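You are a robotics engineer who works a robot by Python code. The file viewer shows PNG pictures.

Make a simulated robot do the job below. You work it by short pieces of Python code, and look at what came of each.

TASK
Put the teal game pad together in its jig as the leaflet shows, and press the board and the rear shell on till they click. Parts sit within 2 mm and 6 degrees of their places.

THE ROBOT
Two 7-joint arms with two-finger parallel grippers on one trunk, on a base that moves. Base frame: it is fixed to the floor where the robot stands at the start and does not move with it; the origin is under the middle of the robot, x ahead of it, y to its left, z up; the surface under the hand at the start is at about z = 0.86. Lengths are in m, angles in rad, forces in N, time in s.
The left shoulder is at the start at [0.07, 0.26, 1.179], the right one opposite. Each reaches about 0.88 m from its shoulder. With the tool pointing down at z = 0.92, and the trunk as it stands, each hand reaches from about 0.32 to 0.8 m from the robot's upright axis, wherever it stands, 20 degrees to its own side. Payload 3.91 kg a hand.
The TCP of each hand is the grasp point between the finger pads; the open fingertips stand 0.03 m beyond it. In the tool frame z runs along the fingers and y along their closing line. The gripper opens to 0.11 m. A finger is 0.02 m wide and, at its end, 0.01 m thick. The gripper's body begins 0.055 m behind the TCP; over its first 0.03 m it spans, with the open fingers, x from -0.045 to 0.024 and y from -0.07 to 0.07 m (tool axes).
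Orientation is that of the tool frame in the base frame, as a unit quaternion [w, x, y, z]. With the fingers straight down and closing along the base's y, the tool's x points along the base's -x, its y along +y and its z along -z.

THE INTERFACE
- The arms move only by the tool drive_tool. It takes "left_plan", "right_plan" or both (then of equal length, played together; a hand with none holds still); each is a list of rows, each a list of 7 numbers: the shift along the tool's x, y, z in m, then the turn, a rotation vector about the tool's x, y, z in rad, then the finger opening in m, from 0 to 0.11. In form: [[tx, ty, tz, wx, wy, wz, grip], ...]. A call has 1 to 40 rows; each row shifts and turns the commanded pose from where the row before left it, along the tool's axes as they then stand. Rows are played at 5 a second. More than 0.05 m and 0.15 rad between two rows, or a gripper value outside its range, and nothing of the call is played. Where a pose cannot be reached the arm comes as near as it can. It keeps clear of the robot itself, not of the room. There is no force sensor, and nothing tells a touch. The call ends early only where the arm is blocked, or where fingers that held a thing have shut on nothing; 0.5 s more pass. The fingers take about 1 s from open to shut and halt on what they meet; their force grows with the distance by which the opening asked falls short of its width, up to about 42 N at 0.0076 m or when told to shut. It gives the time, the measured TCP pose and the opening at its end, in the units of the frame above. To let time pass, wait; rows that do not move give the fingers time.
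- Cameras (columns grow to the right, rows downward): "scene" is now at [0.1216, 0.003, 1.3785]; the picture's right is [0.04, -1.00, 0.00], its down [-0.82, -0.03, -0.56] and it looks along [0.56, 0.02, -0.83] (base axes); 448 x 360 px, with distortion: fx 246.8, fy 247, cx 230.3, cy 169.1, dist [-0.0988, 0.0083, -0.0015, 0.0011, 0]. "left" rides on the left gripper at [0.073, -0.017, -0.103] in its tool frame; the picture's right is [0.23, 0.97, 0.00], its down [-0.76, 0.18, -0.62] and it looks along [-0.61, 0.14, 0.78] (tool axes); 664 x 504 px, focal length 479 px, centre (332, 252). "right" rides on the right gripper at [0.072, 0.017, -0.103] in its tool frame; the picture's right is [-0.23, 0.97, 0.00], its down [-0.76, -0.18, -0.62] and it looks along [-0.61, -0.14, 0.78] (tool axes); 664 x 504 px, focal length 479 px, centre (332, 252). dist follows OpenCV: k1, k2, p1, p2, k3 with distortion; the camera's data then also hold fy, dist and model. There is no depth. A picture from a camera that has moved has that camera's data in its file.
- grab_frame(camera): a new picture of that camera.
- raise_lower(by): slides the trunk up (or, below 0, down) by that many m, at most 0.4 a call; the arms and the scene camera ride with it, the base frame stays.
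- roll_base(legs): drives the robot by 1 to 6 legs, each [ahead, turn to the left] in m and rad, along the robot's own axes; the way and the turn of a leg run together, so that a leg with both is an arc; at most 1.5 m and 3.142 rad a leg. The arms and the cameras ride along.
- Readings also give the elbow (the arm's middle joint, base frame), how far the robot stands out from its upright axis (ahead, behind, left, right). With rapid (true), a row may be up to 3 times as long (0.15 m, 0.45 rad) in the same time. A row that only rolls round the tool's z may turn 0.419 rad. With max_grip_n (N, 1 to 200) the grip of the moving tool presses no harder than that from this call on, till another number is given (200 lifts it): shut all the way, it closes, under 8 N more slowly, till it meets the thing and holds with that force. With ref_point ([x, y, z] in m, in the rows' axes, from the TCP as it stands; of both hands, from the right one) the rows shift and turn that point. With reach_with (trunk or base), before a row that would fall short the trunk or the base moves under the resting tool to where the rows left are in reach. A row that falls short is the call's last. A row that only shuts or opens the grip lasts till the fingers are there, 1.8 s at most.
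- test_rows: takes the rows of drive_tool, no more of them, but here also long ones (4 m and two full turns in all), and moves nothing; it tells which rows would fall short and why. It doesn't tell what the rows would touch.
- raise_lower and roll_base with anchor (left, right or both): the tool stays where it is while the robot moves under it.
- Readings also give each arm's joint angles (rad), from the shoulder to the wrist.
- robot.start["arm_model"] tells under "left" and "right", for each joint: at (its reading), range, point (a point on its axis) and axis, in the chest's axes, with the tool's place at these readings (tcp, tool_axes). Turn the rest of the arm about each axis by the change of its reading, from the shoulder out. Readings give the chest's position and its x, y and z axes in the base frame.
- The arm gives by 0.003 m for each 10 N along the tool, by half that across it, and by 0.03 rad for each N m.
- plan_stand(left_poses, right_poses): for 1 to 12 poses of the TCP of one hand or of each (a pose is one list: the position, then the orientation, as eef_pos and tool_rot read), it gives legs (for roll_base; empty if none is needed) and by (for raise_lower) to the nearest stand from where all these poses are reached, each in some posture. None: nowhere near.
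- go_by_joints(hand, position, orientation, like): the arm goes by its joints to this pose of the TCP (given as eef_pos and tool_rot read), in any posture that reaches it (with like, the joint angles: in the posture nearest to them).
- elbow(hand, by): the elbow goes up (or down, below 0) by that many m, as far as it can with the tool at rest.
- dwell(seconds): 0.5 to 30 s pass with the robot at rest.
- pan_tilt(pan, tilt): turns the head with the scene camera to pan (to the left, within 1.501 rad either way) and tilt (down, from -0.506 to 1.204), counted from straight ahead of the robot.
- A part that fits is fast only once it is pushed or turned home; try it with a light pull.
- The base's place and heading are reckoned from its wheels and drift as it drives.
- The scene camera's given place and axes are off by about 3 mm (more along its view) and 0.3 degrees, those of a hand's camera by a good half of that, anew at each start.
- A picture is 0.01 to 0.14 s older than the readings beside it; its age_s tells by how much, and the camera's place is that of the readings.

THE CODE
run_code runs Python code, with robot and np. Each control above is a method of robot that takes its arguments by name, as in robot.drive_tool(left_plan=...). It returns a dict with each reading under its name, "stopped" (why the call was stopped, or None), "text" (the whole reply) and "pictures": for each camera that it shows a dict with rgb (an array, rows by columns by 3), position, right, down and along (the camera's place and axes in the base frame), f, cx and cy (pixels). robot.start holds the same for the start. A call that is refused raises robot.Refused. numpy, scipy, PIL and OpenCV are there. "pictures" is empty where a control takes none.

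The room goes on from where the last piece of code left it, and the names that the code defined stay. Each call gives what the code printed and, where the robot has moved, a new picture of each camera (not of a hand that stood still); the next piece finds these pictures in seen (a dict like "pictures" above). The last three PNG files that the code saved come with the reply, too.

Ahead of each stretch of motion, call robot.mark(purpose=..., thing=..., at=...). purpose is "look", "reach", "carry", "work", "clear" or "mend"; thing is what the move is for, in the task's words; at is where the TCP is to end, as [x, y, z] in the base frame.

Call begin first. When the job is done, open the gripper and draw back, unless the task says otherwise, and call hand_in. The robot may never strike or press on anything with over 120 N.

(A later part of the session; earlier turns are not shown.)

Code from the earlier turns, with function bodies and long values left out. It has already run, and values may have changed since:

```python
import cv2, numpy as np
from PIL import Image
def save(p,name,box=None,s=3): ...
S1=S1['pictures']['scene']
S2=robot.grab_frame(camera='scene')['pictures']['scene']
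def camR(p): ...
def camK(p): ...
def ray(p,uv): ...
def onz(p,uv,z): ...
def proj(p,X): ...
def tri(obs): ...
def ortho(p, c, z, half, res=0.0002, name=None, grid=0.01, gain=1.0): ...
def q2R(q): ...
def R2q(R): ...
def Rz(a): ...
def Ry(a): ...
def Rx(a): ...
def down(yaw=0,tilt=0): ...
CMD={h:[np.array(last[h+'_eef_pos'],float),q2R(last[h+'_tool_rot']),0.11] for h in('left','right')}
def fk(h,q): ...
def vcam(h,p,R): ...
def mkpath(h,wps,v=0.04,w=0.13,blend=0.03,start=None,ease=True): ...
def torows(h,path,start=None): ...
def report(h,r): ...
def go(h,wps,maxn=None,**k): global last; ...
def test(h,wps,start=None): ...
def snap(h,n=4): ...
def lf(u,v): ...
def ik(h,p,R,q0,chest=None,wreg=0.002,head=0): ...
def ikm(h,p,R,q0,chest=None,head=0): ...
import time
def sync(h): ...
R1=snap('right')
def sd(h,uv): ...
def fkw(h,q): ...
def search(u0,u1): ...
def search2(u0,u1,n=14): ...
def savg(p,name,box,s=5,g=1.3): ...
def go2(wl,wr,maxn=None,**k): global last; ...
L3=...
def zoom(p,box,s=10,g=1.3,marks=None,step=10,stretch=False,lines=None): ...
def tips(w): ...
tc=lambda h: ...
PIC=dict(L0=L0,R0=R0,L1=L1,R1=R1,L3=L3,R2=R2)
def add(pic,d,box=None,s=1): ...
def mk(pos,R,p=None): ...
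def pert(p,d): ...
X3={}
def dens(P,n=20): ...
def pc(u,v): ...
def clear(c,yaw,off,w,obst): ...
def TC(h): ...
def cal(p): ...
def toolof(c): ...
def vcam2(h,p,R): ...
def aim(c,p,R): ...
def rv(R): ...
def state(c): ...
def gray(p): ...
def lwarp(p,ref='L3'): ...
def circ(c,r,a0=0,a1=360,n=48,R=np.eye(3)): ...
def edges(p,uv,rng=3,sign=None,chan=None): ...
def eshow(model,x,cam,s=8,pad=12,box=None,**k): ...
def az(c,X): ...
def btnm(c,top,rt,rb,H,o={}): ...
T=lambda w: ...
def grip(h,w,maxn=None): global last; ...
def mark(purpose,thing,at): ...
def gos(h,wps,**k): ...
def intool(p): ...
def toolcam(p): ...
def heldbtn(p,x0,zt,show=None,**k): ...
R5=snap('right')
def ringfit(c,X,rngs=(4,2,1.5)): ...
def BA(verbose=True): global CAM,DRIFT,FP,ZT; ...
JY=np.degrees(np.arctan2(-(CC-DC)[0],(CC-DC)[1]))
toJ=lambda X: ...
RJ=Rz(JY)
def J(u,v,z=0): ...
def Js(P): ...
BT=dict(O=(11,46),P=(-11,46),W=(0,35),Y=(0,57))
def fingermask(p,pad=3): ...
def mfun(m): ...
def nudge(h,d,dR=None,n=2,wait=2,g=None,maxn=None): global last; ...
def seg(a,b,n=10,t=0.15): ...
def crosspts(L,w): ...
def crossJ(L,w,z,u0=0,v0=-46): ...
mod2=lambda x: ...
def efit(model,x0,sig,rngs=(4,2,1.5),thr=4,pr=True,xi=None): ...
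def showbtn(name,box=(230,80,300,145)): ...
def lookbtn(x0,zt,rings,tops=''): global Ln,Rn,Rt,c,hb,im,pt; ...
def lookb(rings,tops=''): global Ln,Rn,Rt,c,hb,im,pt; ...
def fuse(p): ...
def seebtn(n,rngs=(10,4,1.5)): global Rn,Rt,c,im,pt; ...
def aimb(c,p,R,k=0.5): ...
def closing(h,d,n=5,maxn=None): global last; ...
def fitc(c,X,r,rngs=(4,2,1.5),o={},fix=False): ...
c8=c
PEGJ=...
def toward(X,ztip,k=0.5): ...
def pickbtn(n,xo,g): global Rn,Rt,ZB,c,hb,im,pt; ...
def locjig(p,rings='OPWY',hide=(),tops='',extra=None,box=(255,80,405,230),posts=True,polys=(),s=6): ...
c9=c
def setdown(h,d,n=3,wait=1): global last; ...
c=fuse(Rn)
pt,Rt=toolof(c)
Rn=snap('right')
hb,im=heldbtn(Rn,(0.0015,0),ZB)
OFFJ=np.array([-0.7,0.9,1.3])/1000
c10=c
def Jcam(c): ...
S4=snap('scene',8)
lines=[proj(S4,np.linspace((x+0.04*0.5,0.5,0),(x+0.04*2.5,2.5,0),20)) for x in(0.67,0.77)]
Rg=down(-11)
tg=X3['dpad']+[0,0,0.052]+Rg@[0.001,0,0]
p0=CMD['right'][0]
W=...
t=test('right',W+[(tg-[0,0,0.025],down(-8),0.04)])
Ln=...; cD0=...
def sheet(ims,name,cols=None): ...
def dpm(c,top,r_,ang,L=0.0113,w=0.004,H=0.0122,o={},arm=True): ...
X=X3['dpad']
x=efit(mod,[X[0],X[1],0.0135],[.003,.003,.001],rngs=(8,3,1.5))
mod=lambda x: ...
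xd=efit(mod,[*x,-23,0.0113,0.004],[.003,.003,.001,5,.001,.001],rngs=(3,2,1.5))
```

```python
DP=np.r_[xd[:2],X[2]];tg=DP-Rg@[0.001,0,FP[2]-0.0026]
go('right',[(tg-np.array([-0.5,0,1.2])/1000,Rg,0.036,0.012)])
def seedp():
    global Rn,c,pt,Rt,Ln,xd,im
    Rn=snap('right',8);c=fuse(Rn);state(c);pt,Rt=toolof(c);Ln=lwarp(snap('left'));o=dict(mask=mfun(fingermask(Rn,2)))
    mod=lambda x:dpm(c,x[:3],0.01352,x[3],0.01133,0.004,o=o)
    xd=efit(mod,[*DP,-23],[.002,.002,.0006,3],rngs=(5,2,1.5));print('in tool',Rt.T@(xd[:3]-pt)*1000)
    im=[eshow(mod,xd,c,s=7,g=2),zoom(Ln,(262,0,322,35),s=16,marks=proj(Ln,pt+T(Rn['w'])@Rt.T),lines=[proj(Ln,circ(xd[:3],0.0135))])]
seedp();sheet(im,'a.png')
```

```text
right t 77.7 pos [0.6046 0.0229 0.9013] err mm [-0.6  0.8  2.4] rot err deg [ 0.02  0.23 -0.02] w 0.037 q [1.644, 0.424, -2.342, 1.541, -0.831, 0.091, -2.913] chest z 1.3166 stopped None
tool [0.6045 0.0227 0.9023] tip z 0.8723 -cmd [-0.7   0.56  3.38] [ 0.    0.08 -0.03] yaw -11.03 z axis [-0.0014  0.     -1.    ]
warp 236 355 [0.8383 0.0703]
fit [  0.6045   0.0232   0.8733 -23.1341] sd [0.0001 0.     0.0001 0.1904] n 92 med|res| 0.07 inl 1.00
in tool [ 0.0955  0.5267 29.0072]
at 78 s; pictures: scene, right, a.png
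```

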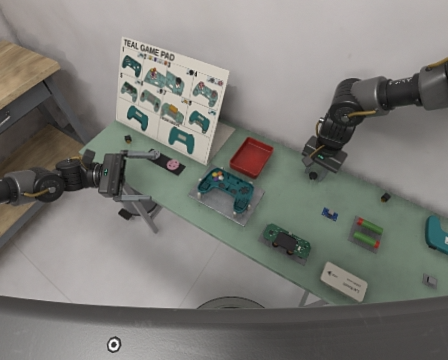

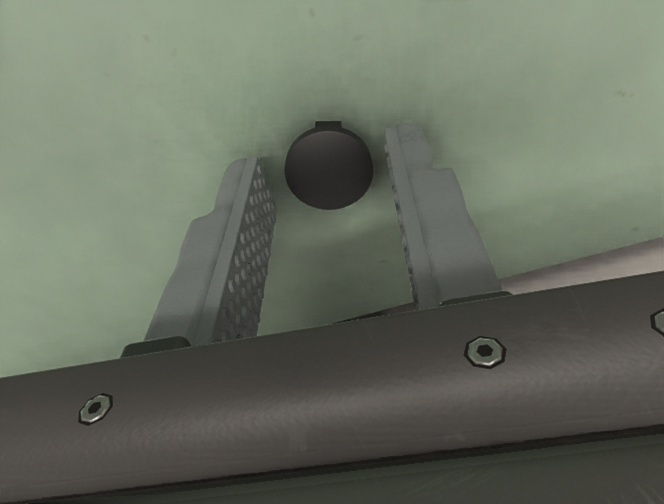

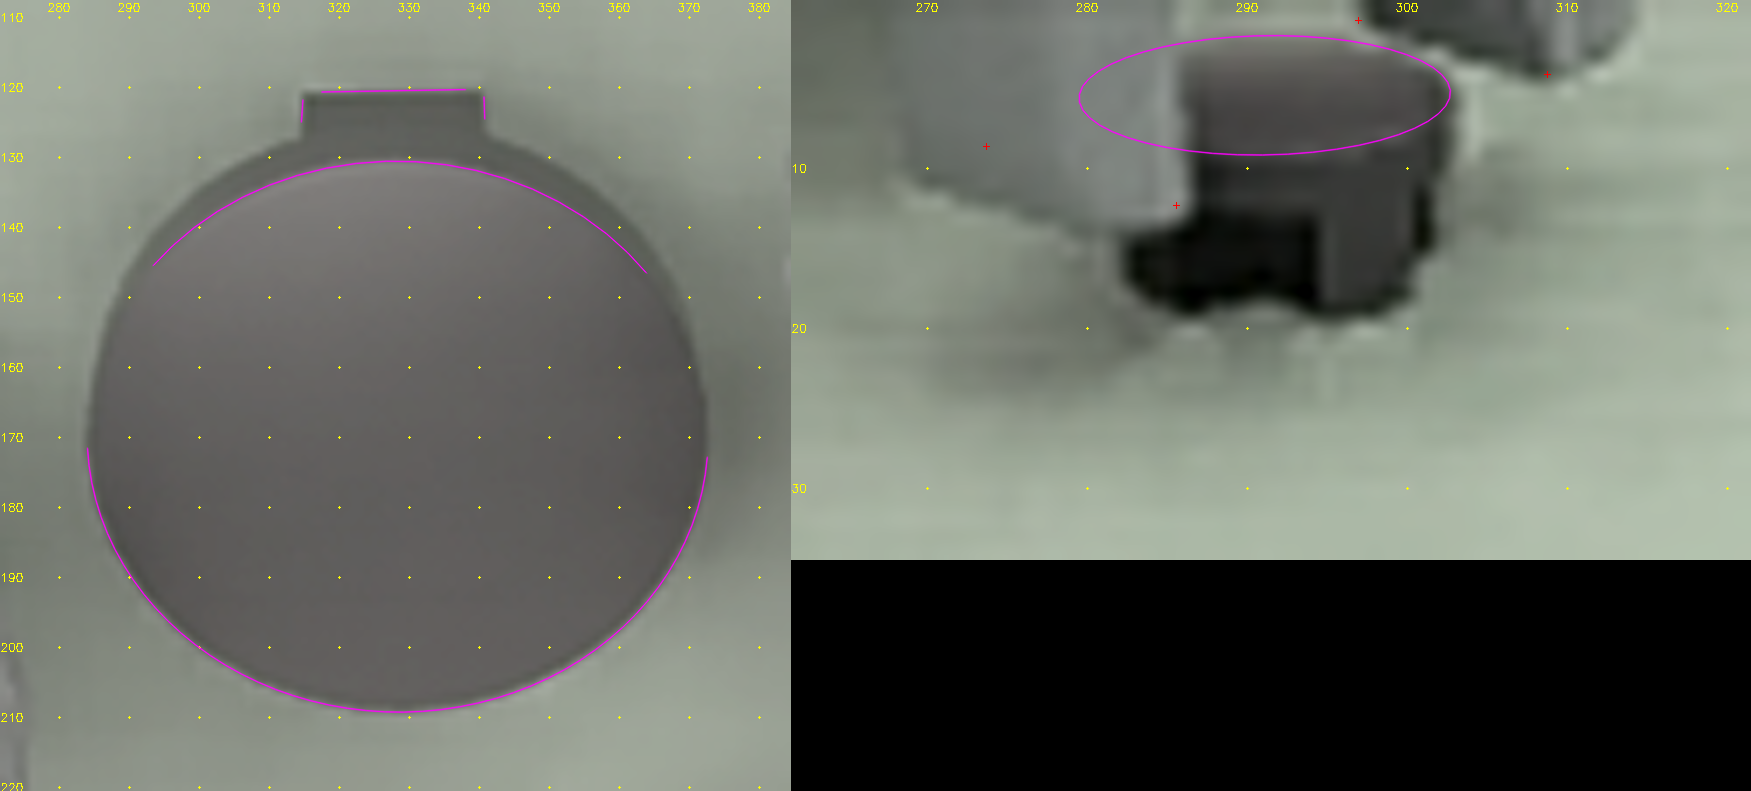

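```python
nudge('right',Rg@[-0.0007,0.0004,0.0014],n=1,wait=0,g=0.033)
DP=xd[:3].copy();seedp();q=Rt.T@(xd[:3]-pt)
if 0.026<q[2]<0.0286:
    grip('right',0.0,6);seedp()
sheet(im,'a.png')
```

```text
right t 78.5 pos [0.6064 0.0227 0.8984] err mm [0.4 0.3 0.9] rot err deg [0.02 0.23 0.09] w 0.0326 q [1.641, 0.422, -2.344, 1.529, -0.827, 0.096, -2.92] chest z 1.3166 stopped None
tool [0.6063 0.022  0.8996] tip z 0.8696 -cmd [ 0.29 -0.45  2.02] [-0.02  0.15  0.06] yaw -10.94 z axis [-0.0026 -0.0003 -1.    ]
warp 169 355 [0.6971 0.1338]
fit [  0.6042   0.0224   0.872  -23.2536] sd [0.0001 0.     0.0001 0.1969] n 91 med|res| 0.06 inl 1.00
in tool [ 2.1074  0.0916 27.5501]
right t 80.0 pos [0.6063 0.0231 0.8982] err mm [0.3 0.7 0.7] rot err deg [0.02 0.23 0.09] w 0.026 q [1.641, 0.421, -2.342, 1.527, -0.827, 0.096, -2.918] chest z 1.3166 stopped None
tool [0.6062 0.0224 0.8994] tip z 0.8694 -cmd [ 0.24 -0.02  1.82] [-0.05  0.16  0.06] yaw -10.94 z axis [-0.0027 -0.0008 -1.    ]
warp 214 355 [0.6724 0.1317]
fit [  0.604    0.0228   0.8721 -23.0032] sd [0.0001 0.     0.0001 0.2493] n 69 med|res| 0.06 inl 1.00
in tool [ 2.2009  0.0057 27.2895]
at 80 s; pictures: scene, right, a.png
```

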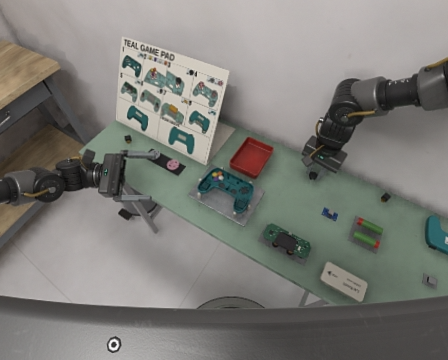

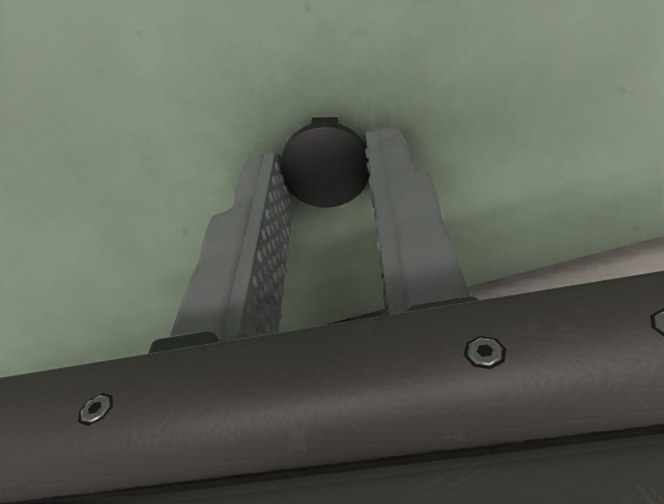

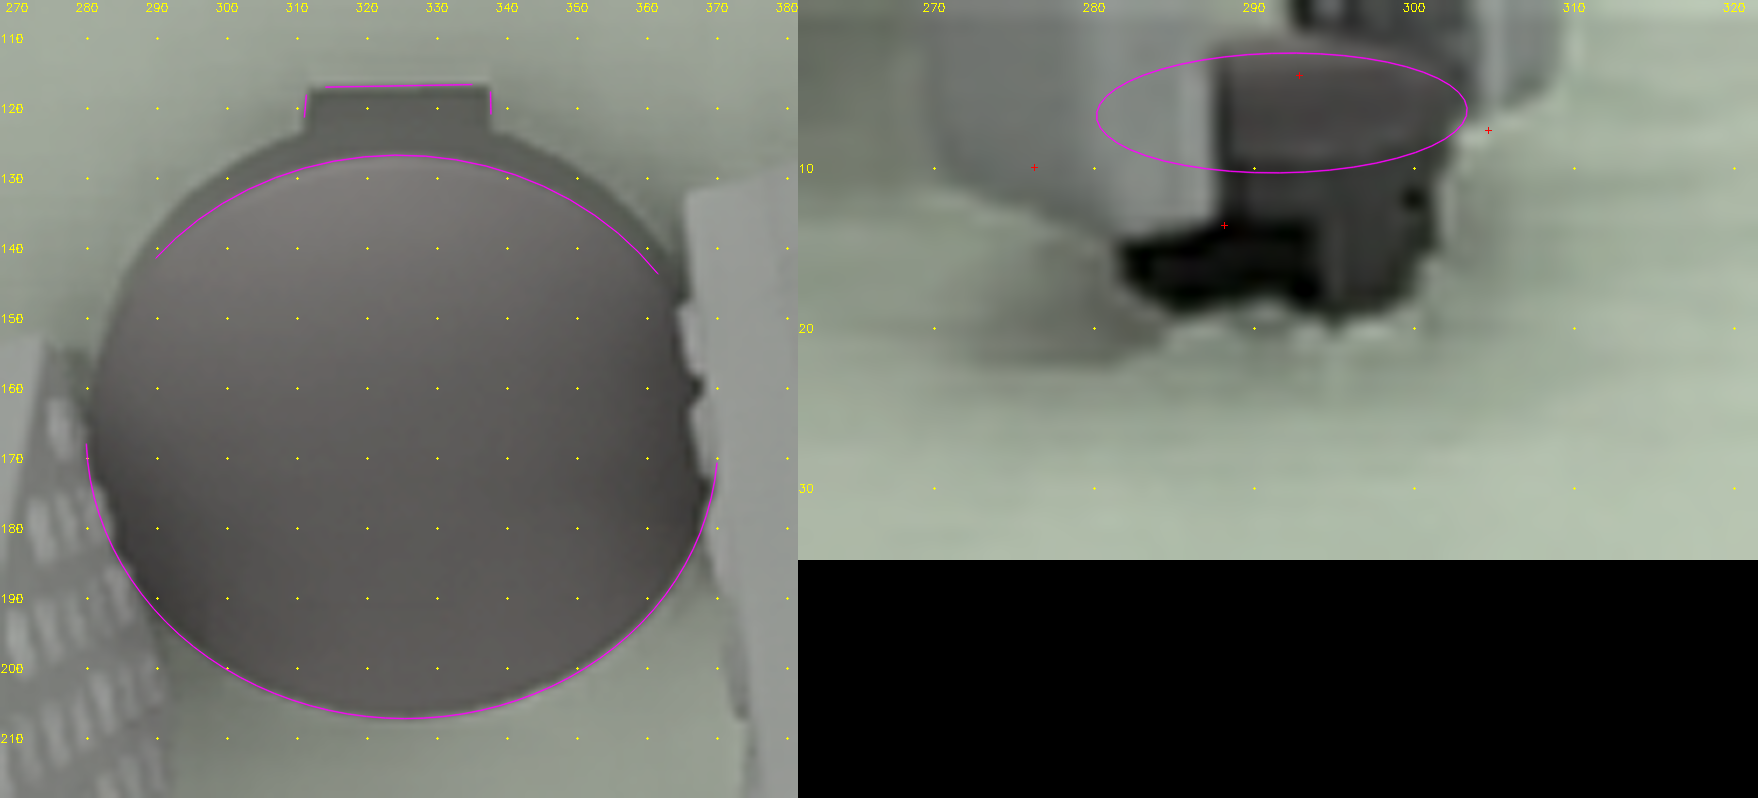

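```python
HD=Rt.T@(xd[:3]-pt);HDR=Rt.T@Rz(xd[3]);yawp=JY+12.06-90
Rg=down(yawp);tg=J(0,-46,20)-Rg@[HD[0],HD[1],FP[2]]-OFFJ;p0=CMD['right'][0]
mark("carry","cross key (d-pad)",tg-[0,0,0.012])
r=gos('right',[(p0+[-0.01,0.005,0.05],None,None,0.025),(tg+[0,0,0.03],Rg,None),(tg,Rg,None,0.015)])
def lookdp():
    global Rn,Ln,c,pt,Rt,im,hb,ang
    Rn=snap('right',6);Ln=lwarp(snap('left'));t=TC('right')
    poly=cv2.convexHull(proj(t,np.r_[circ(HD,0.0145),circ(HD+[0,0,0.012],0.0125)]).astype(np.int32))
    c,im0=locjig(Rn,'',tops='OPWY',polys=[poly]);pt,Rt=toolof(c);o=dict(mask=mfun(fingermask(Rn,2)))
    top=pt+Rt@HD;Rw=Rt@HDR;a=np.degrees(np.arctan2(Rw[1,0],Rw[0,0]))
    mod=lambda x:dpm(c,x[:3],0.01352,x[3],0.01133,0.004,o=o)
    x=efit(mod,[*top,a],[.001,.001,.0002,2],rngs=(2,1.5));print('in tool now',Rt.T@(x[:3]-pt)*1000,x[3]-a)
    hb=HD+[0,0,0.0122];ang=a+90-JY;print('bottom in J',toJ(pt+Rt@hb),'angle',ang,'tips z',toJ(pt+Rt@[0,0,FP[2]])[2])
    im=[c['show']((255,80,405,230),6),zoom(Ln,(300,30,380,100),s=13,marks=proj(Ln,pt+T(Rn['w'])@Rt.T),lines=[proj(Ln,top+np.c_[crosspts(.01133,.004),np.full(13,-.0122)]@Rw.T)])]
lookdp();sheet(im,'a.png');PIC['R11']=Rn;c11=c
```

```text
every row is in reach
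right t 83.7 pos [0.4494 0.1884 0.9357] err mm [-0.2  0.9  0.4] rot err deg [-0.1   0.24 -0.07] w 0.0258 q [1.56, 0.056, -2.011, 1.587, -1.131, -0.014, -1.279] chest z 1.3181 stopped None
warp 205 355 [0.7214 0.1083]
fit [ 0.0004  0.0002 -0.0007 -0.0001  0.0003  0.0014] sd [0.     0.0001 0.0001 0.0007 0.0007 0.0007] n 88 med|res| 0.39 inl 0.70
tool [0.4494 0.1873 0.9367] tip z 0.9067 -cmd [-0.21 -0.18  1.39] [-0.18  0.17 -0.05] yaw -81.22 z axis [-0.003  -0.0031 -1.    ]
fit [  0.4491   0.1895   0.9096 -92.5737] sd [0.     0.0001 0.0001 0.5434] n 63 med|res| 0.13 inl 1.00
in tool now [ 2.2551  0.1009 27.0146] 0.7129762485563731
bottom in J [  0.4387 -47.1838  10.8178] angle -0.05510001204621062 tips z 20.089357968133715
at 84 s; pictures: scene, right, a.png
```

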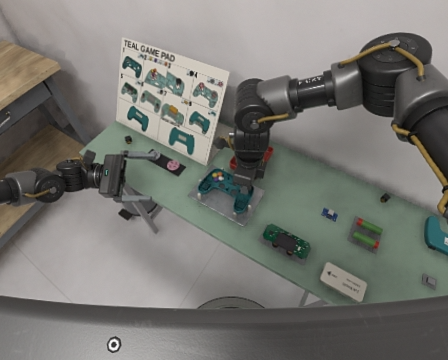

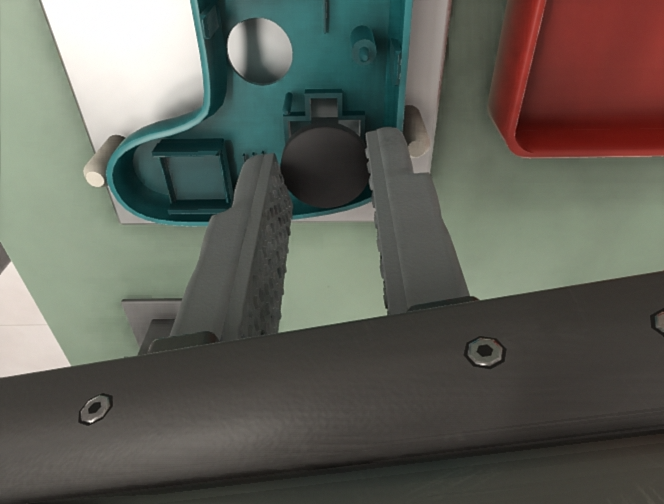

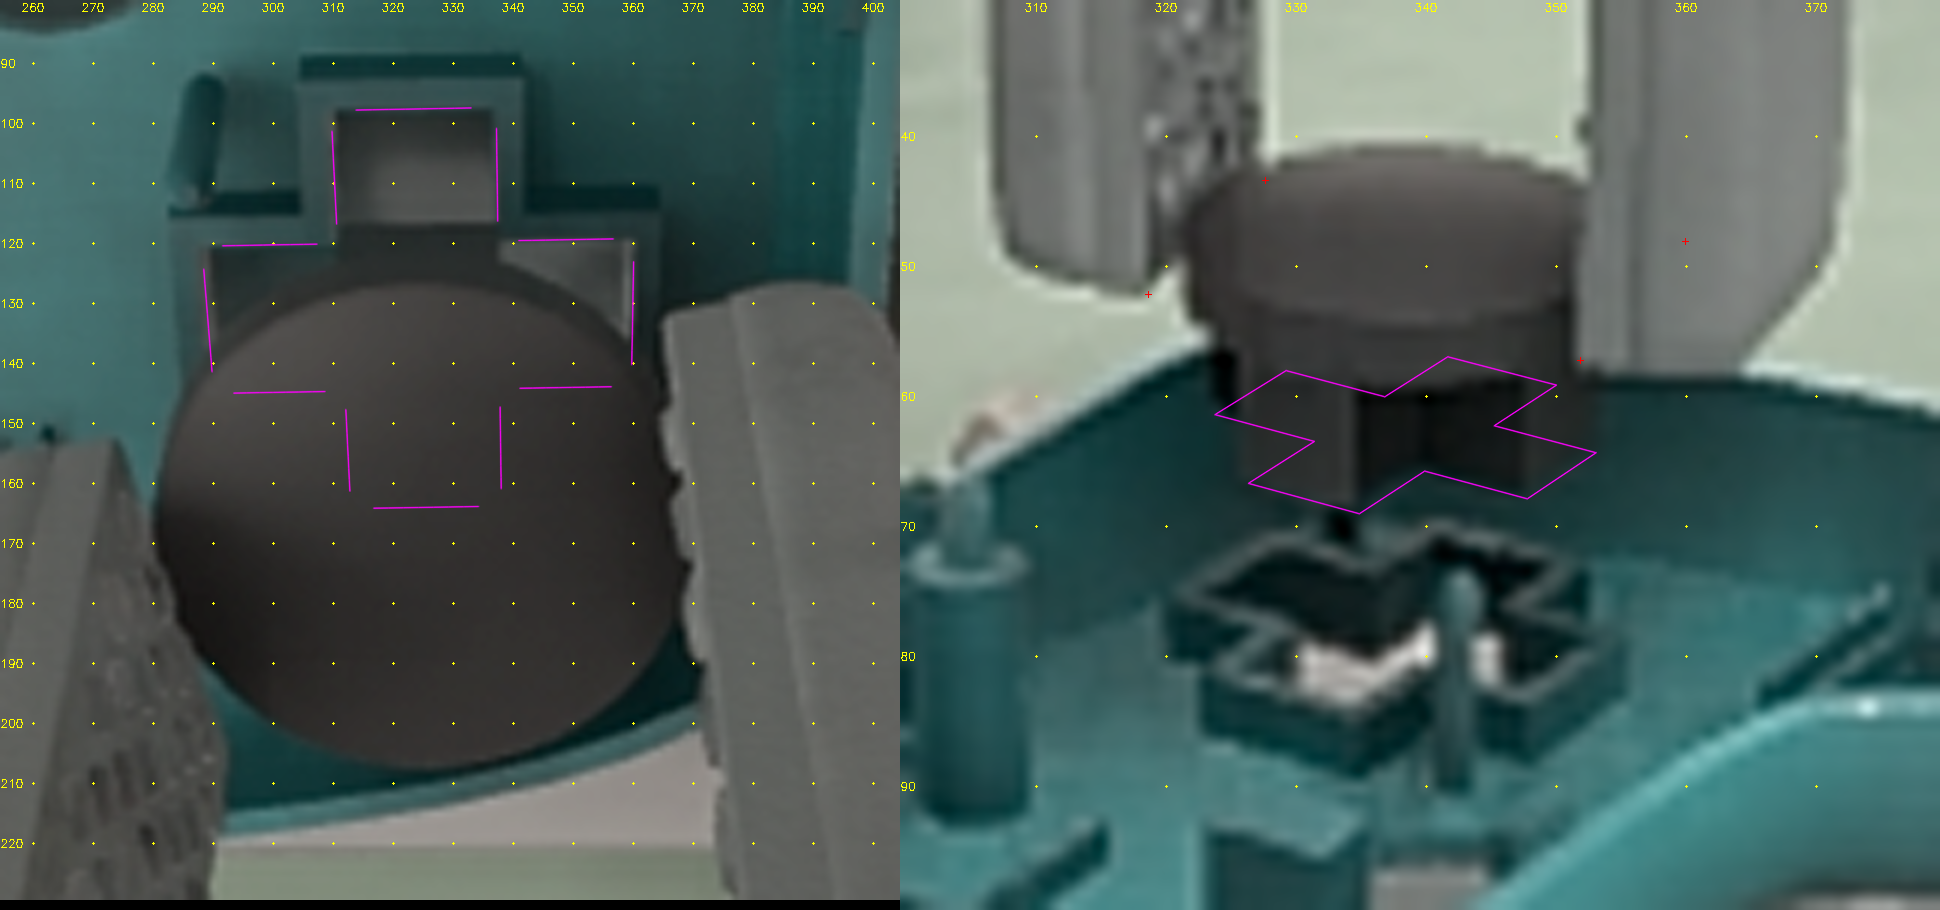

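```python
sheet([c['show']((60,0,460,240),4)],'b.png')
setdown('right',toward(J(0.03,-46.08),10.8,0.4),n=3)
lookdp();sheet(im,'a.png')
```

```text
d [-0.0521  0.4752 -9.2359]
right t 84.5 pos [0.45   0.1882 0.9281] err mm [0.5 0.2 2.1] rot err deg [-0.1   0.24 -0.07] w 0.0258 q [1.546, 0.051, -2.018, 1.573, -1.122, -0.023, -1.288] chest z 1.3181 stopped None
warp 191 355 [0.7098 0.0765]
fit [ 0.     -0.0006  0.0005  0.      0.     -0.0001] sd [0.     0.0001 0.0001 0.0007 0.0007 0.0007] n 43 med|res| 0.13 inl 0.77
tool [0.4489 0.1873 0.9284] tip z 0.8984 -cmd [-0.67 -0.68  2.4 ] [-0.21  0.14 -0.15] yaw -81.32 z axis [-0.0025 -0.0037 -1.    ]
fit [  0.4486   0.1895   0.9015 -93.7957] sd [0.     0.0001 0.0001 0.3289] n 63 med|res| 0.11 inl 0.89
in tool now [ 2.3043  0.1429 26.926 ] -0.4067603270751192
bottom in J [ -0.0434 -47.2548   2.5906] angle -0.15734321735220647 tips z 11.863712242511703
at 85 s; pictures: scene, right, b.png, a.png
```

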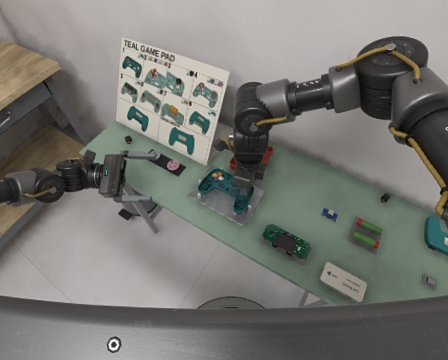

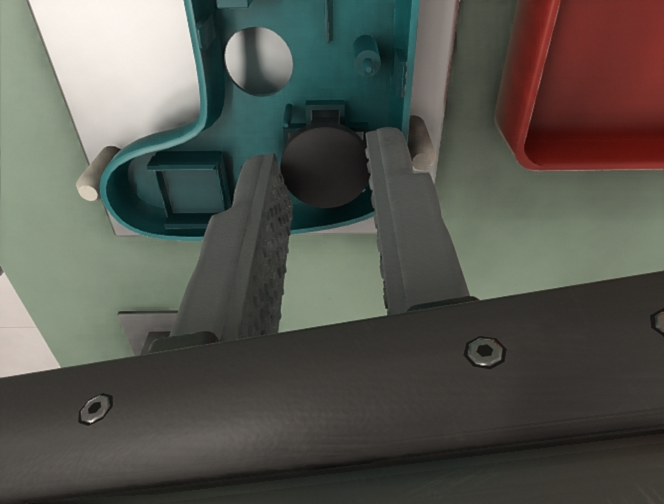

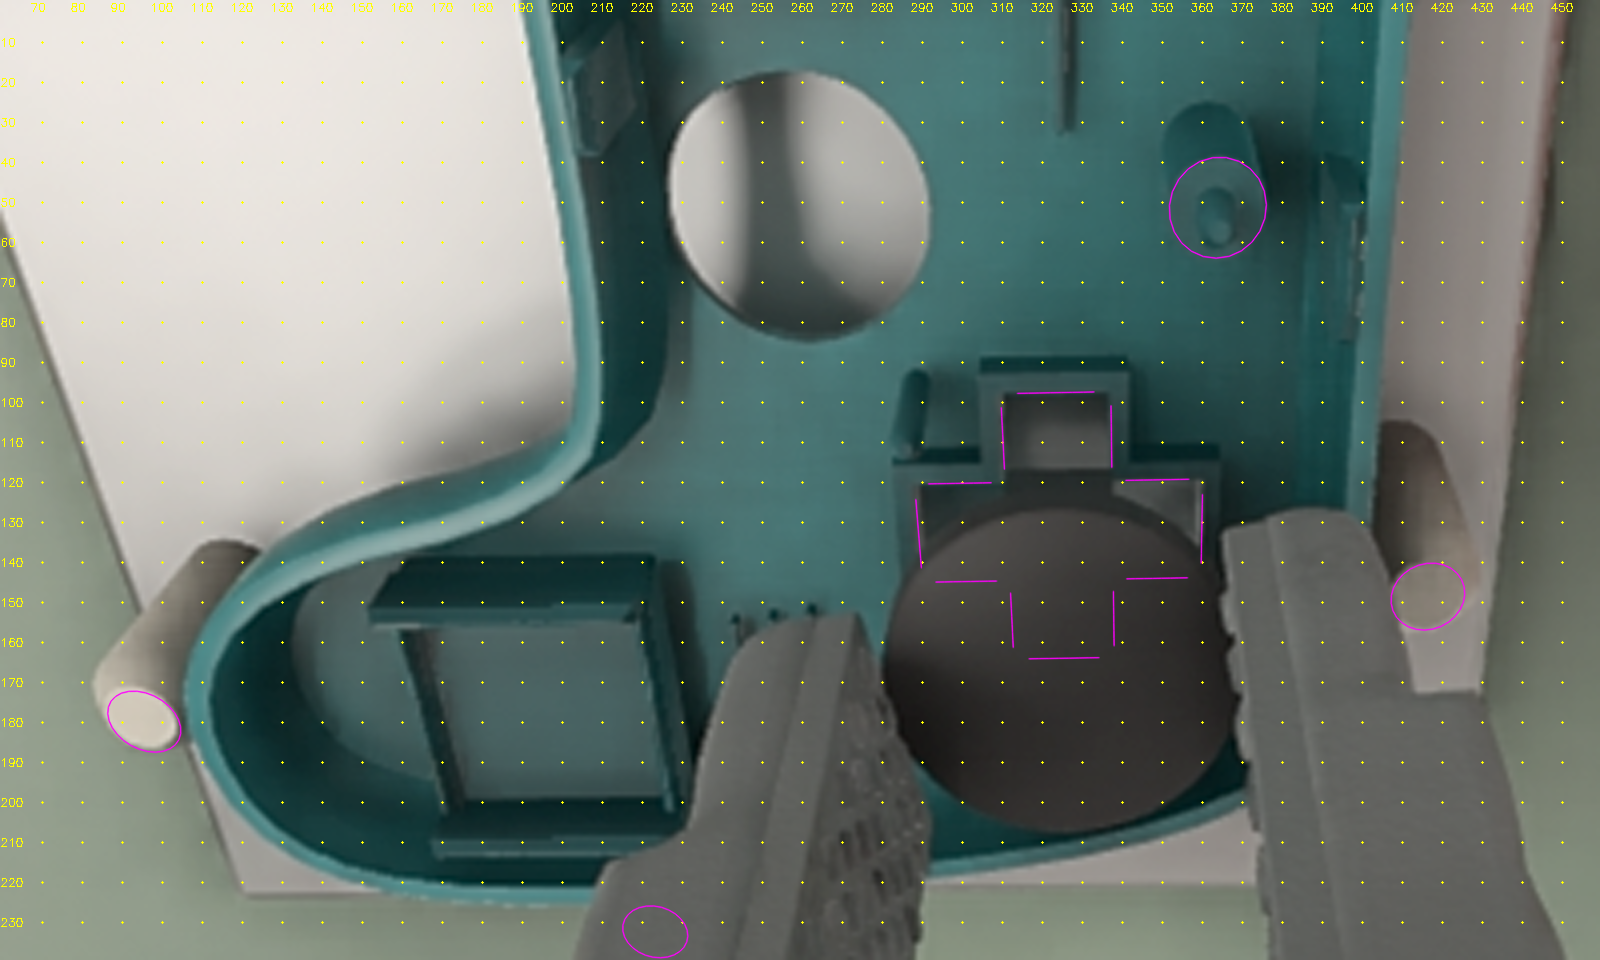

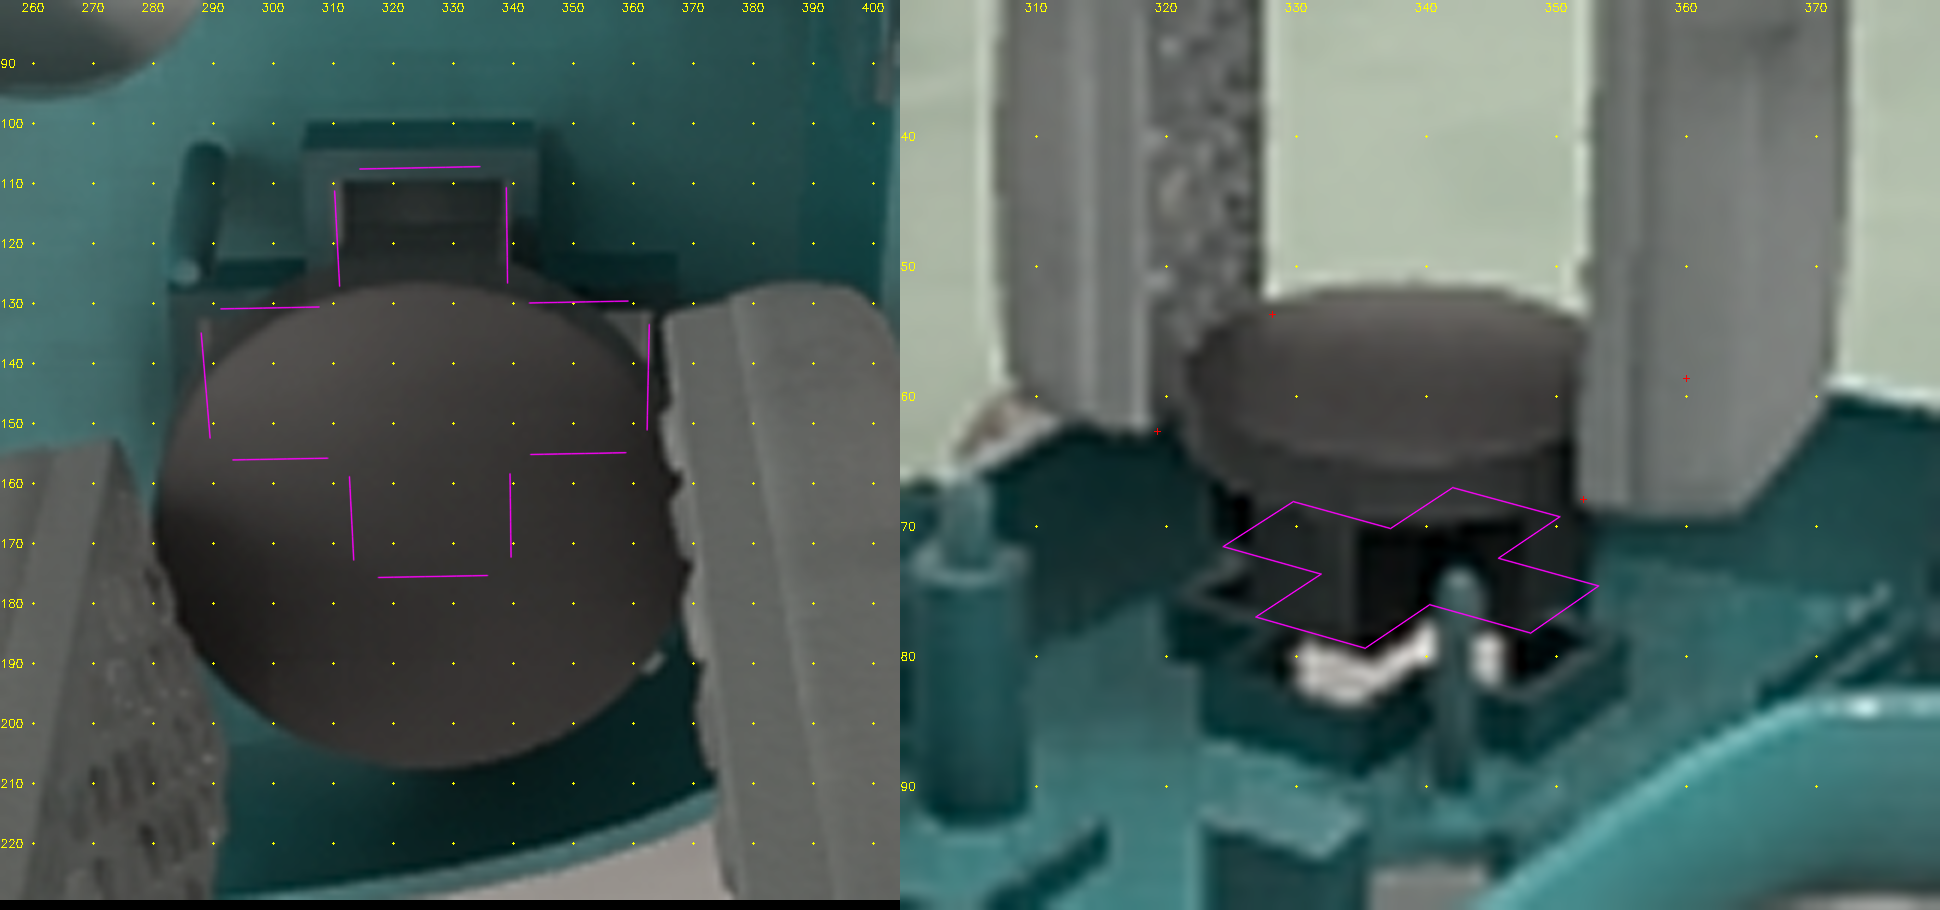

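```python
def heldmask(p,polys=(),circles=()):
    m=fingermask(p)
    for pl in polys: cv2.fillPoly(m,[np.array(pl).astype(np.int32)],1)
    for (x,y,r_) in circles: cv2.circle(m,(int(x),int(y)),int(r_),1,-1)
    return mfun(m)
t=TC('right');polyD=cv2.convexHull(proj(t,np.r_[circ(HD,0.014),circ(HD+[0,0,0.004],0.014)]).astype(np.int32));armD=[(309,114),(340,114),(340,130),(309,130)]
VW=[(CAM['R5'],heldmask(R5,circles=[(330,170,20),(330,186,25)]),'OPWY','',1),(c8,heldmask(PIC['R8'],circles=[(324,147,20),(324,163,25)]),'PY','O',1),(c9,heldmask(PIC['R9'],circles=[(327,158,20),(327,175,25)]),'PW','OY',1),
    (c10,heldmask(PIC['R10'],circles=[(326,152,20),(326,168,25)]),'W','O',1),(c11,heldmask(PIC['R11'],[polyD,armD]),'','',1),
    (CAM['L0'],lambda uv:sd('left',uv)>3,'','',0),(CAM['L1'],lambda uv:sd('left',uv)>3,'','',0)]
PN=list(PEGJ)
def jigcurves(cc,g,rings,tops,mf,full=1):
    """g: pegs(12), pegz, post u,v,z, hole u,v,r,z, cross u,v,z"""
    cur=[];RC=dict(chan=(1,-.3,-.3),mask=mf)
    for n in rings: cur+=[(circ(J(*BT[n]),0.00587,n=32),dict(RC,sign=-1)),(circ(J(*BT[n]),0.00752,n=32),dict(RC,sign=1))]
    for n in tops: a=az(cc,J(*BT[n]));cur+=[(circ(J(*BT[n]),0.00752,a-60,a+60,16),dict(RC,sign=1))]
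    for i in range(6): cur+=[(circ(J(g[2*i],g[2*i+1],g[12]),0.00305,n=24 if full else 10),dict(chan=(.5,.3,.2),sign=1,mask=mf))]
    if full:
        for s in(1,-1):
            cur+=[(circ(J(g[13],s*g[14],g[15]),0.0034,n=20),dict(mask=mf))]
            a=az(cc,J(-19.5,21*s));cur+=[(circ(J(g[16],s*g[17],g[19]),g[18]/1000,a-80,a+80,24),dict(mask=mf,chan=(1,-.3,-.3),sign=1))]
    if full==1: cur+=[(e,dict(mask=mf)) for e in crossJ(11.92,4.42,g[22],g[20],g[21])]
    return cur
def camd(c0,x):
    ctr=J(0,0,0);Rr=cv2.Rodrigues(np.array(x[3:6]))[0];return mk(ctr+Rr@(c0['position']-ctr)+x[:3],Rr@camR(c0),c0)
g0=np.r_[np.ravel([PEGJ[n][:2] for n in PN]),4.8,12.1,17,10.75,-19.3,21,10.1,-4.3,0,-46.05,-0.3]
gs=np.r_[[.5]*13,.2,.2,.3,.5,.3,.2,.7,.05,.05,.2]
def modA(x):
    out=[]
    for i,(c0,mf,rings,tops,full) in enumerate(VW):
        cc=camd(c0,x[23+6*i:29+6*i]);out+=[(cc,a,o) for a,o in jigcurves(c0,x[:23],rings,tops,mf,full)]
    return out
t0=time.time();xa=efit(modA,np.r_[g0,np.zeros(6*len(VW))],np.r_[gs,([.0004]*3+[.001]*3)*len(VW)],rngs=(2,1.25),thr=2.5,pr=False);G=xa[:23];print(time.time()-t0)
print(dict(zip(PN,G[:12].reshape(-1,2).round(2).tolist())),G[12:]);print((xa[23:].reshape(-1,6)*1000).round(2))
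CV=[camd(v[0],xa[23+6*i:29+6*i]) for i,v in enumerate(VW)]
def loc(p,mf,rings='',tops='',full=1,extra=None,rngs=(5,2.5,1.25)):
    c0=fuse(p);cur=jigcurves(c0,G,rings,tops,mf,full)+[(e,dict(mask=mf)) for e in (extra or [])];ctr=toolof(c0)[0]+[0,0,-0.04]
    def cam(x): Rr=cv2.Rodrigues(x[3:6])[0];return mk(ctr+Rr@(c0['position']-ctr)+x[:3],Rr@camR(c0),c0)
    mod=lambda x:(lambda c:[(c,a,o) for a,o in cur])(cam(x))
    x=efit(mod,np.zeros(6),[.0006]*3+[.001]*3,rngs=rngs,thr=2.5);c=cam(x);state(c);c['show']=lambda box,s:eshow(mod,x,c0,box=box,s=s);return c
def lookdp(new=True):
    global Rn,Ln,c,pt,Rt,im,hb,ang
    if new: Rn=snap('right',6);Ln=lwarp(snap('left'))
    c=loc(Rn,heldmask(Rn,[polyD,armD]));pt,Rt=toolof(c)
    top=pt+Rt@HD;Rw=Rt@HDR;a=np.degrees(np.arctan2(Rw[1,0],Rw[0,0]))
    hb=HD+[0,0,0.0122];ang=a+90-JY;print('bottom in J',toJ(pt+Rt@hb),'angle',ang,'tips z',toJ(pt+Rt@[0,0,FP[2]])[2])
    im=[c['show']((215,20,415,210),5),zoom(Ln,(300,30,380,100),s=12,marks=proj(Ln,pt+T(Rn['w'])@Rt.T),lines=[proj(Ln,top+np.c_[crosspts(.01133,.004),np.full(13,-.0122)]@Rw.T)])]
HD=np.array([0.00225,0.0001,0.0271])
lookdp(False);sheet(im,'a.png')
```

```text
6.0400073528289795
{'pegFL': [30.53, 50.11], 'pegFR': [30.42, -49.9], 'pegL': [-39.15, 83.69], 'pegR': [-39.2, -83.46], 'pegNL': [-80.24, 59.87], 'pegNR': [-80.24, -59.42]} [  5.2184  12.0566  16.9872  11.0427 -19.5521  21.0117  10.1603  -4.095   -0.0113 -46.0149   0.0503]
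[[-0.06  0.03  0.29  0.16 -0.46  1.09]
 [ 0.01  0.05  0.26 -0.77 -1.19 -0.98]
 [ 0.07  0.12  0.21  0.32  0.49  2.01]
 [-0.11 -0.    0.03 -0.85  0.64 -0.59]
 [-0.03 -0.05  0.02 -0.44  0.19  0.18]
 [-0.04  0.15 -0.01 -0.02 -0.24 -0.84]
 [ 0.03  0.02  0.11 -0.13 -0.05  0.34]]
fit [-0.0001  0.      0.0007 -0.0003  0.0011  0.0012] sd [0.     0.     0.0001 0.001  0.001  0.0005] n 75 med|res| 0.14 inl 0.87
tool [0.4488 0.1879 0.9286] tip z 0.8986 -cmd [-0.73 -0.05  2.57] [-0.23  0.21 -0.08] yaw -81.25 z axis [-0.0036 -0.0041 -1.    ]
bottom in J [ -0.1014 -46.5807   2.9532] angle -0.08562451568093365 tips z 12.037667257102868
at 85 s; pictures: a.png
```

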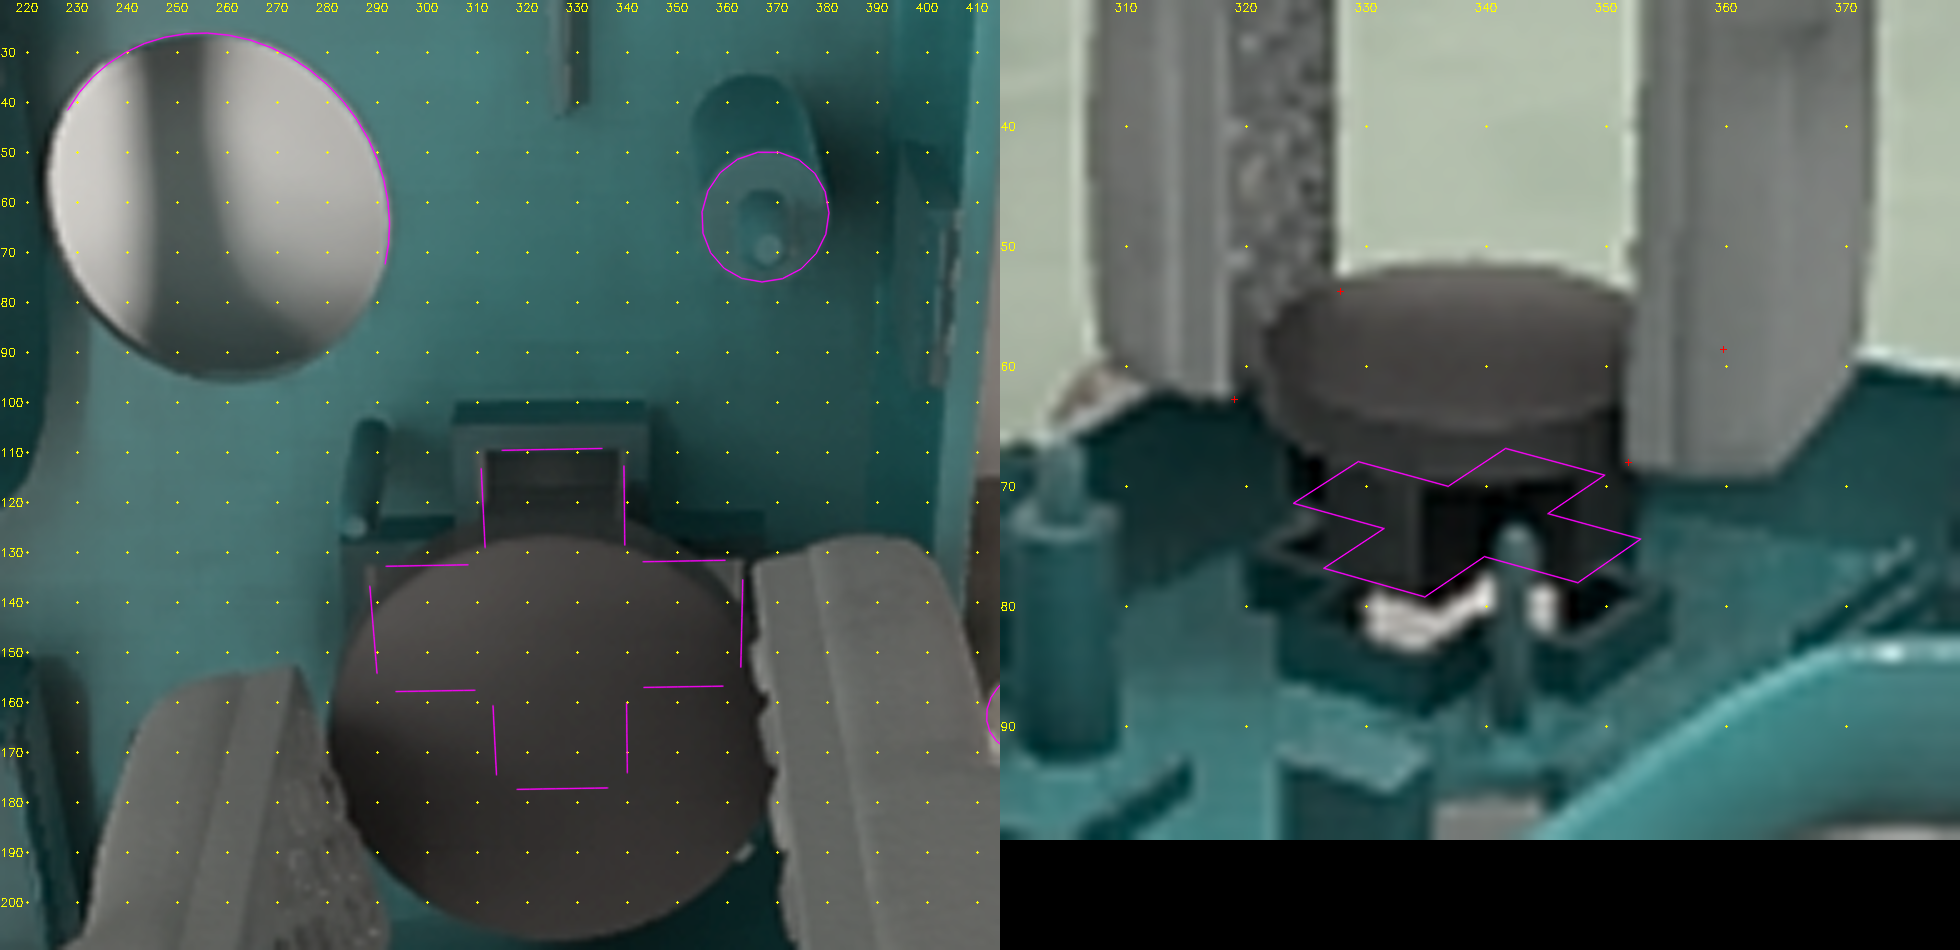

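```python
setdown('right',RJ@[0.0001,0.0004,-0.0019],n=2,wait=1)
lookdp();sheet(im,'a.png')
```

```text
right t 85.2 pos [0.4487 0.1885 0.9259] err mm [-1.   0.1  1.8] rot err deg [-0.1   0.24 -0.07] w 0.0258 q [1.543, 0.045, -2.019, 1.566, -1.122, -0.023, -1.29] chest z 1.3181 stopped None
warp 199 355 [0.7467 0.1043]
fit [ 0.0001  0.0004  0.0002 -0.0005  0.0008  0.001 ] sd [0.     0.0001 0.0001 0.001  0.001  0.0006] n 68 med|res| 0.13 inl 0.84
tool [0.4484 0.1891 0.9272] tip z 0.8972 -cmd [-1.27  0.71  3.07] [-0.18  0.14 -0.07] yaw -81.24 z axis [-0.0025 -0.0031 -1.    ]
bottom in J [ -0.5407 -45.4082   1.5528] angle -0.0710486359717919 tips z 10.635436075516647
at 85 s; pictures: scene, a.png
```

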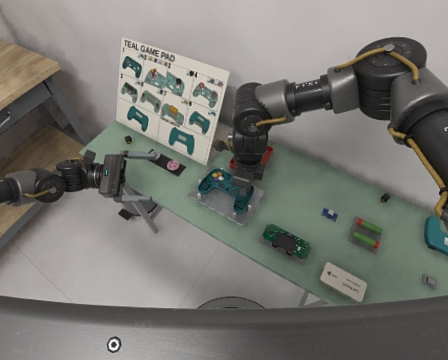

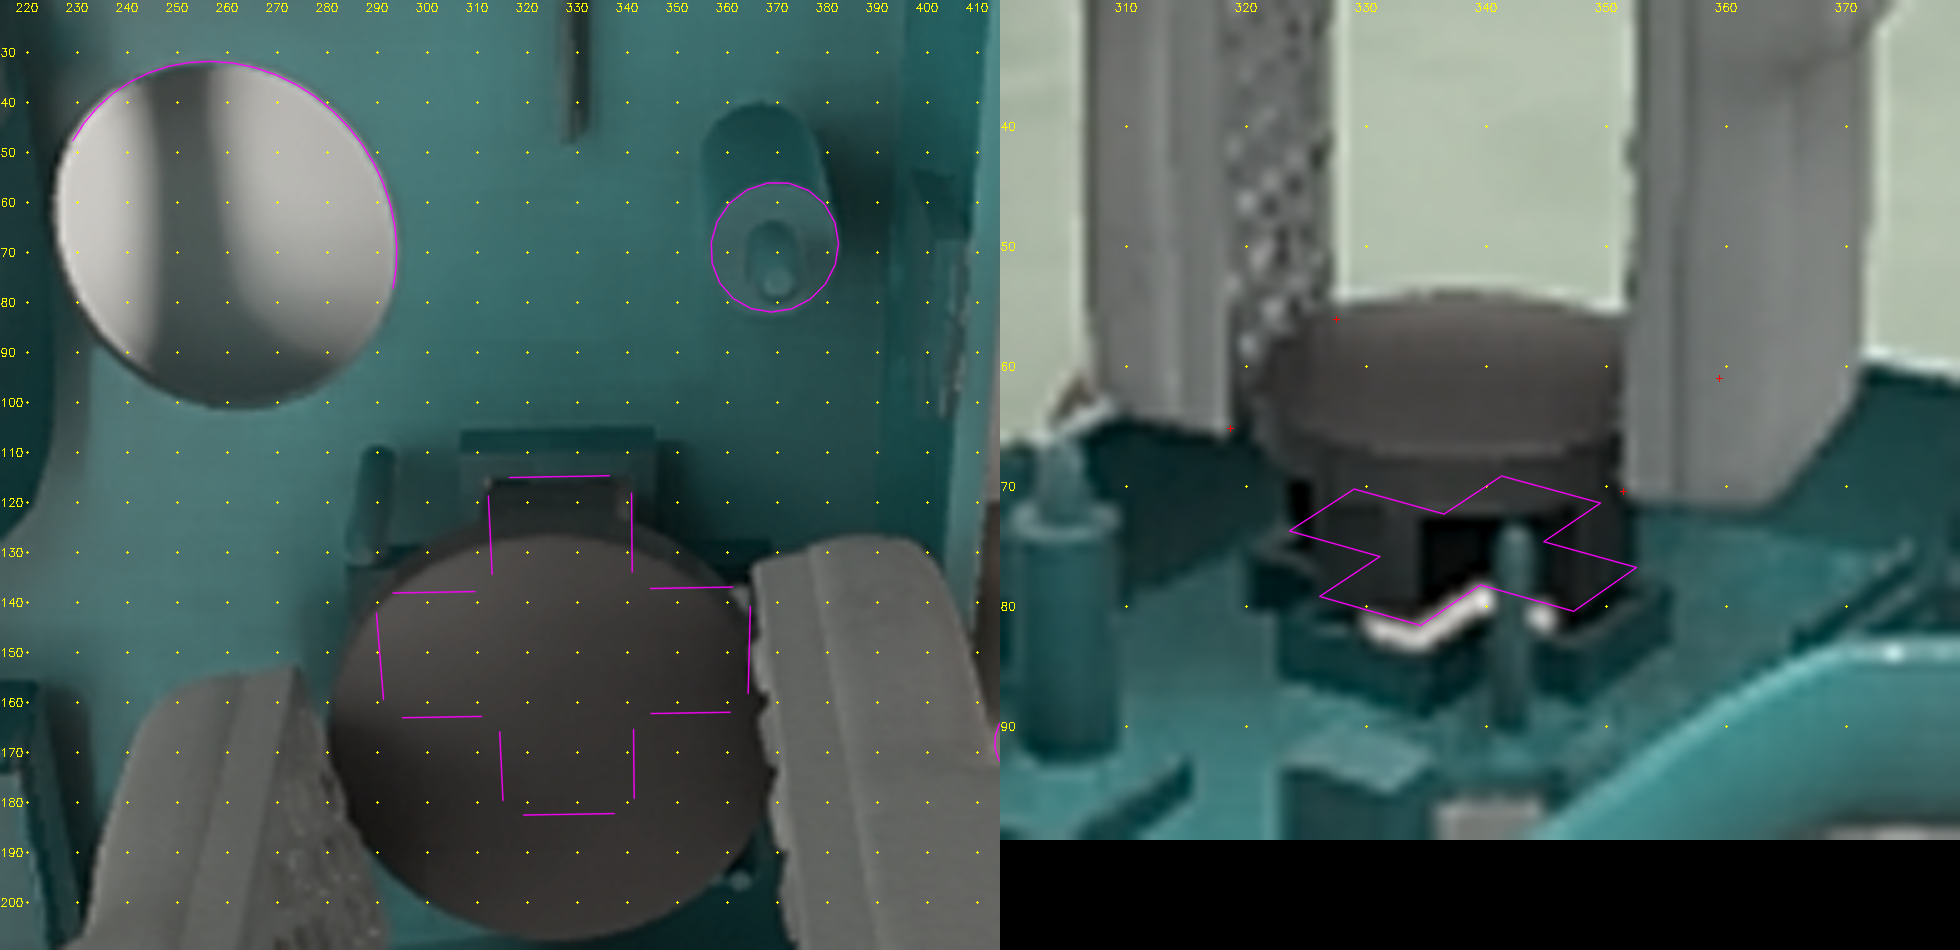

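```python
setdown('right',RJ@[0.0003,-0.0003,-0.0021],n=3,wait=1)
lookdp();sheet(im,'a.png')
```

```text
right t 86.1 pos [0.4497 0.1882 0.9231] err mm [-0.2  0.1  1.1] rot err deg [-0.1   0.24 -0.07] w 0.0258 q [1.538, 0.045, -2.023, 1.56, -1.119, -0.024, -1.293] chest z 1.3181 stopped None
warp 142 355 [0.6346 0.0193]
fit [-0.0001  0.0008  0.0003 -0.0007  0.0008  0.0013] sd [0.     0.     0.0001 0.001  0.001  0.0005] n 66 med|res| 0.12 inl 0.92
tool [0.449  0.1887 0.9245] tip z 0.8945 -cmd [-0.89  0.61  2.47] [-0.26  0.28 -0.06] yaw -81.23 z axis [-0.0049 -0.0046 -1.    ]
bottom in J [  0.0475 -45.8524  -1.1527] angle -0.06845602315566168 tips z 7.932611575364512
at 86 s; pictures: scene, a.png
```

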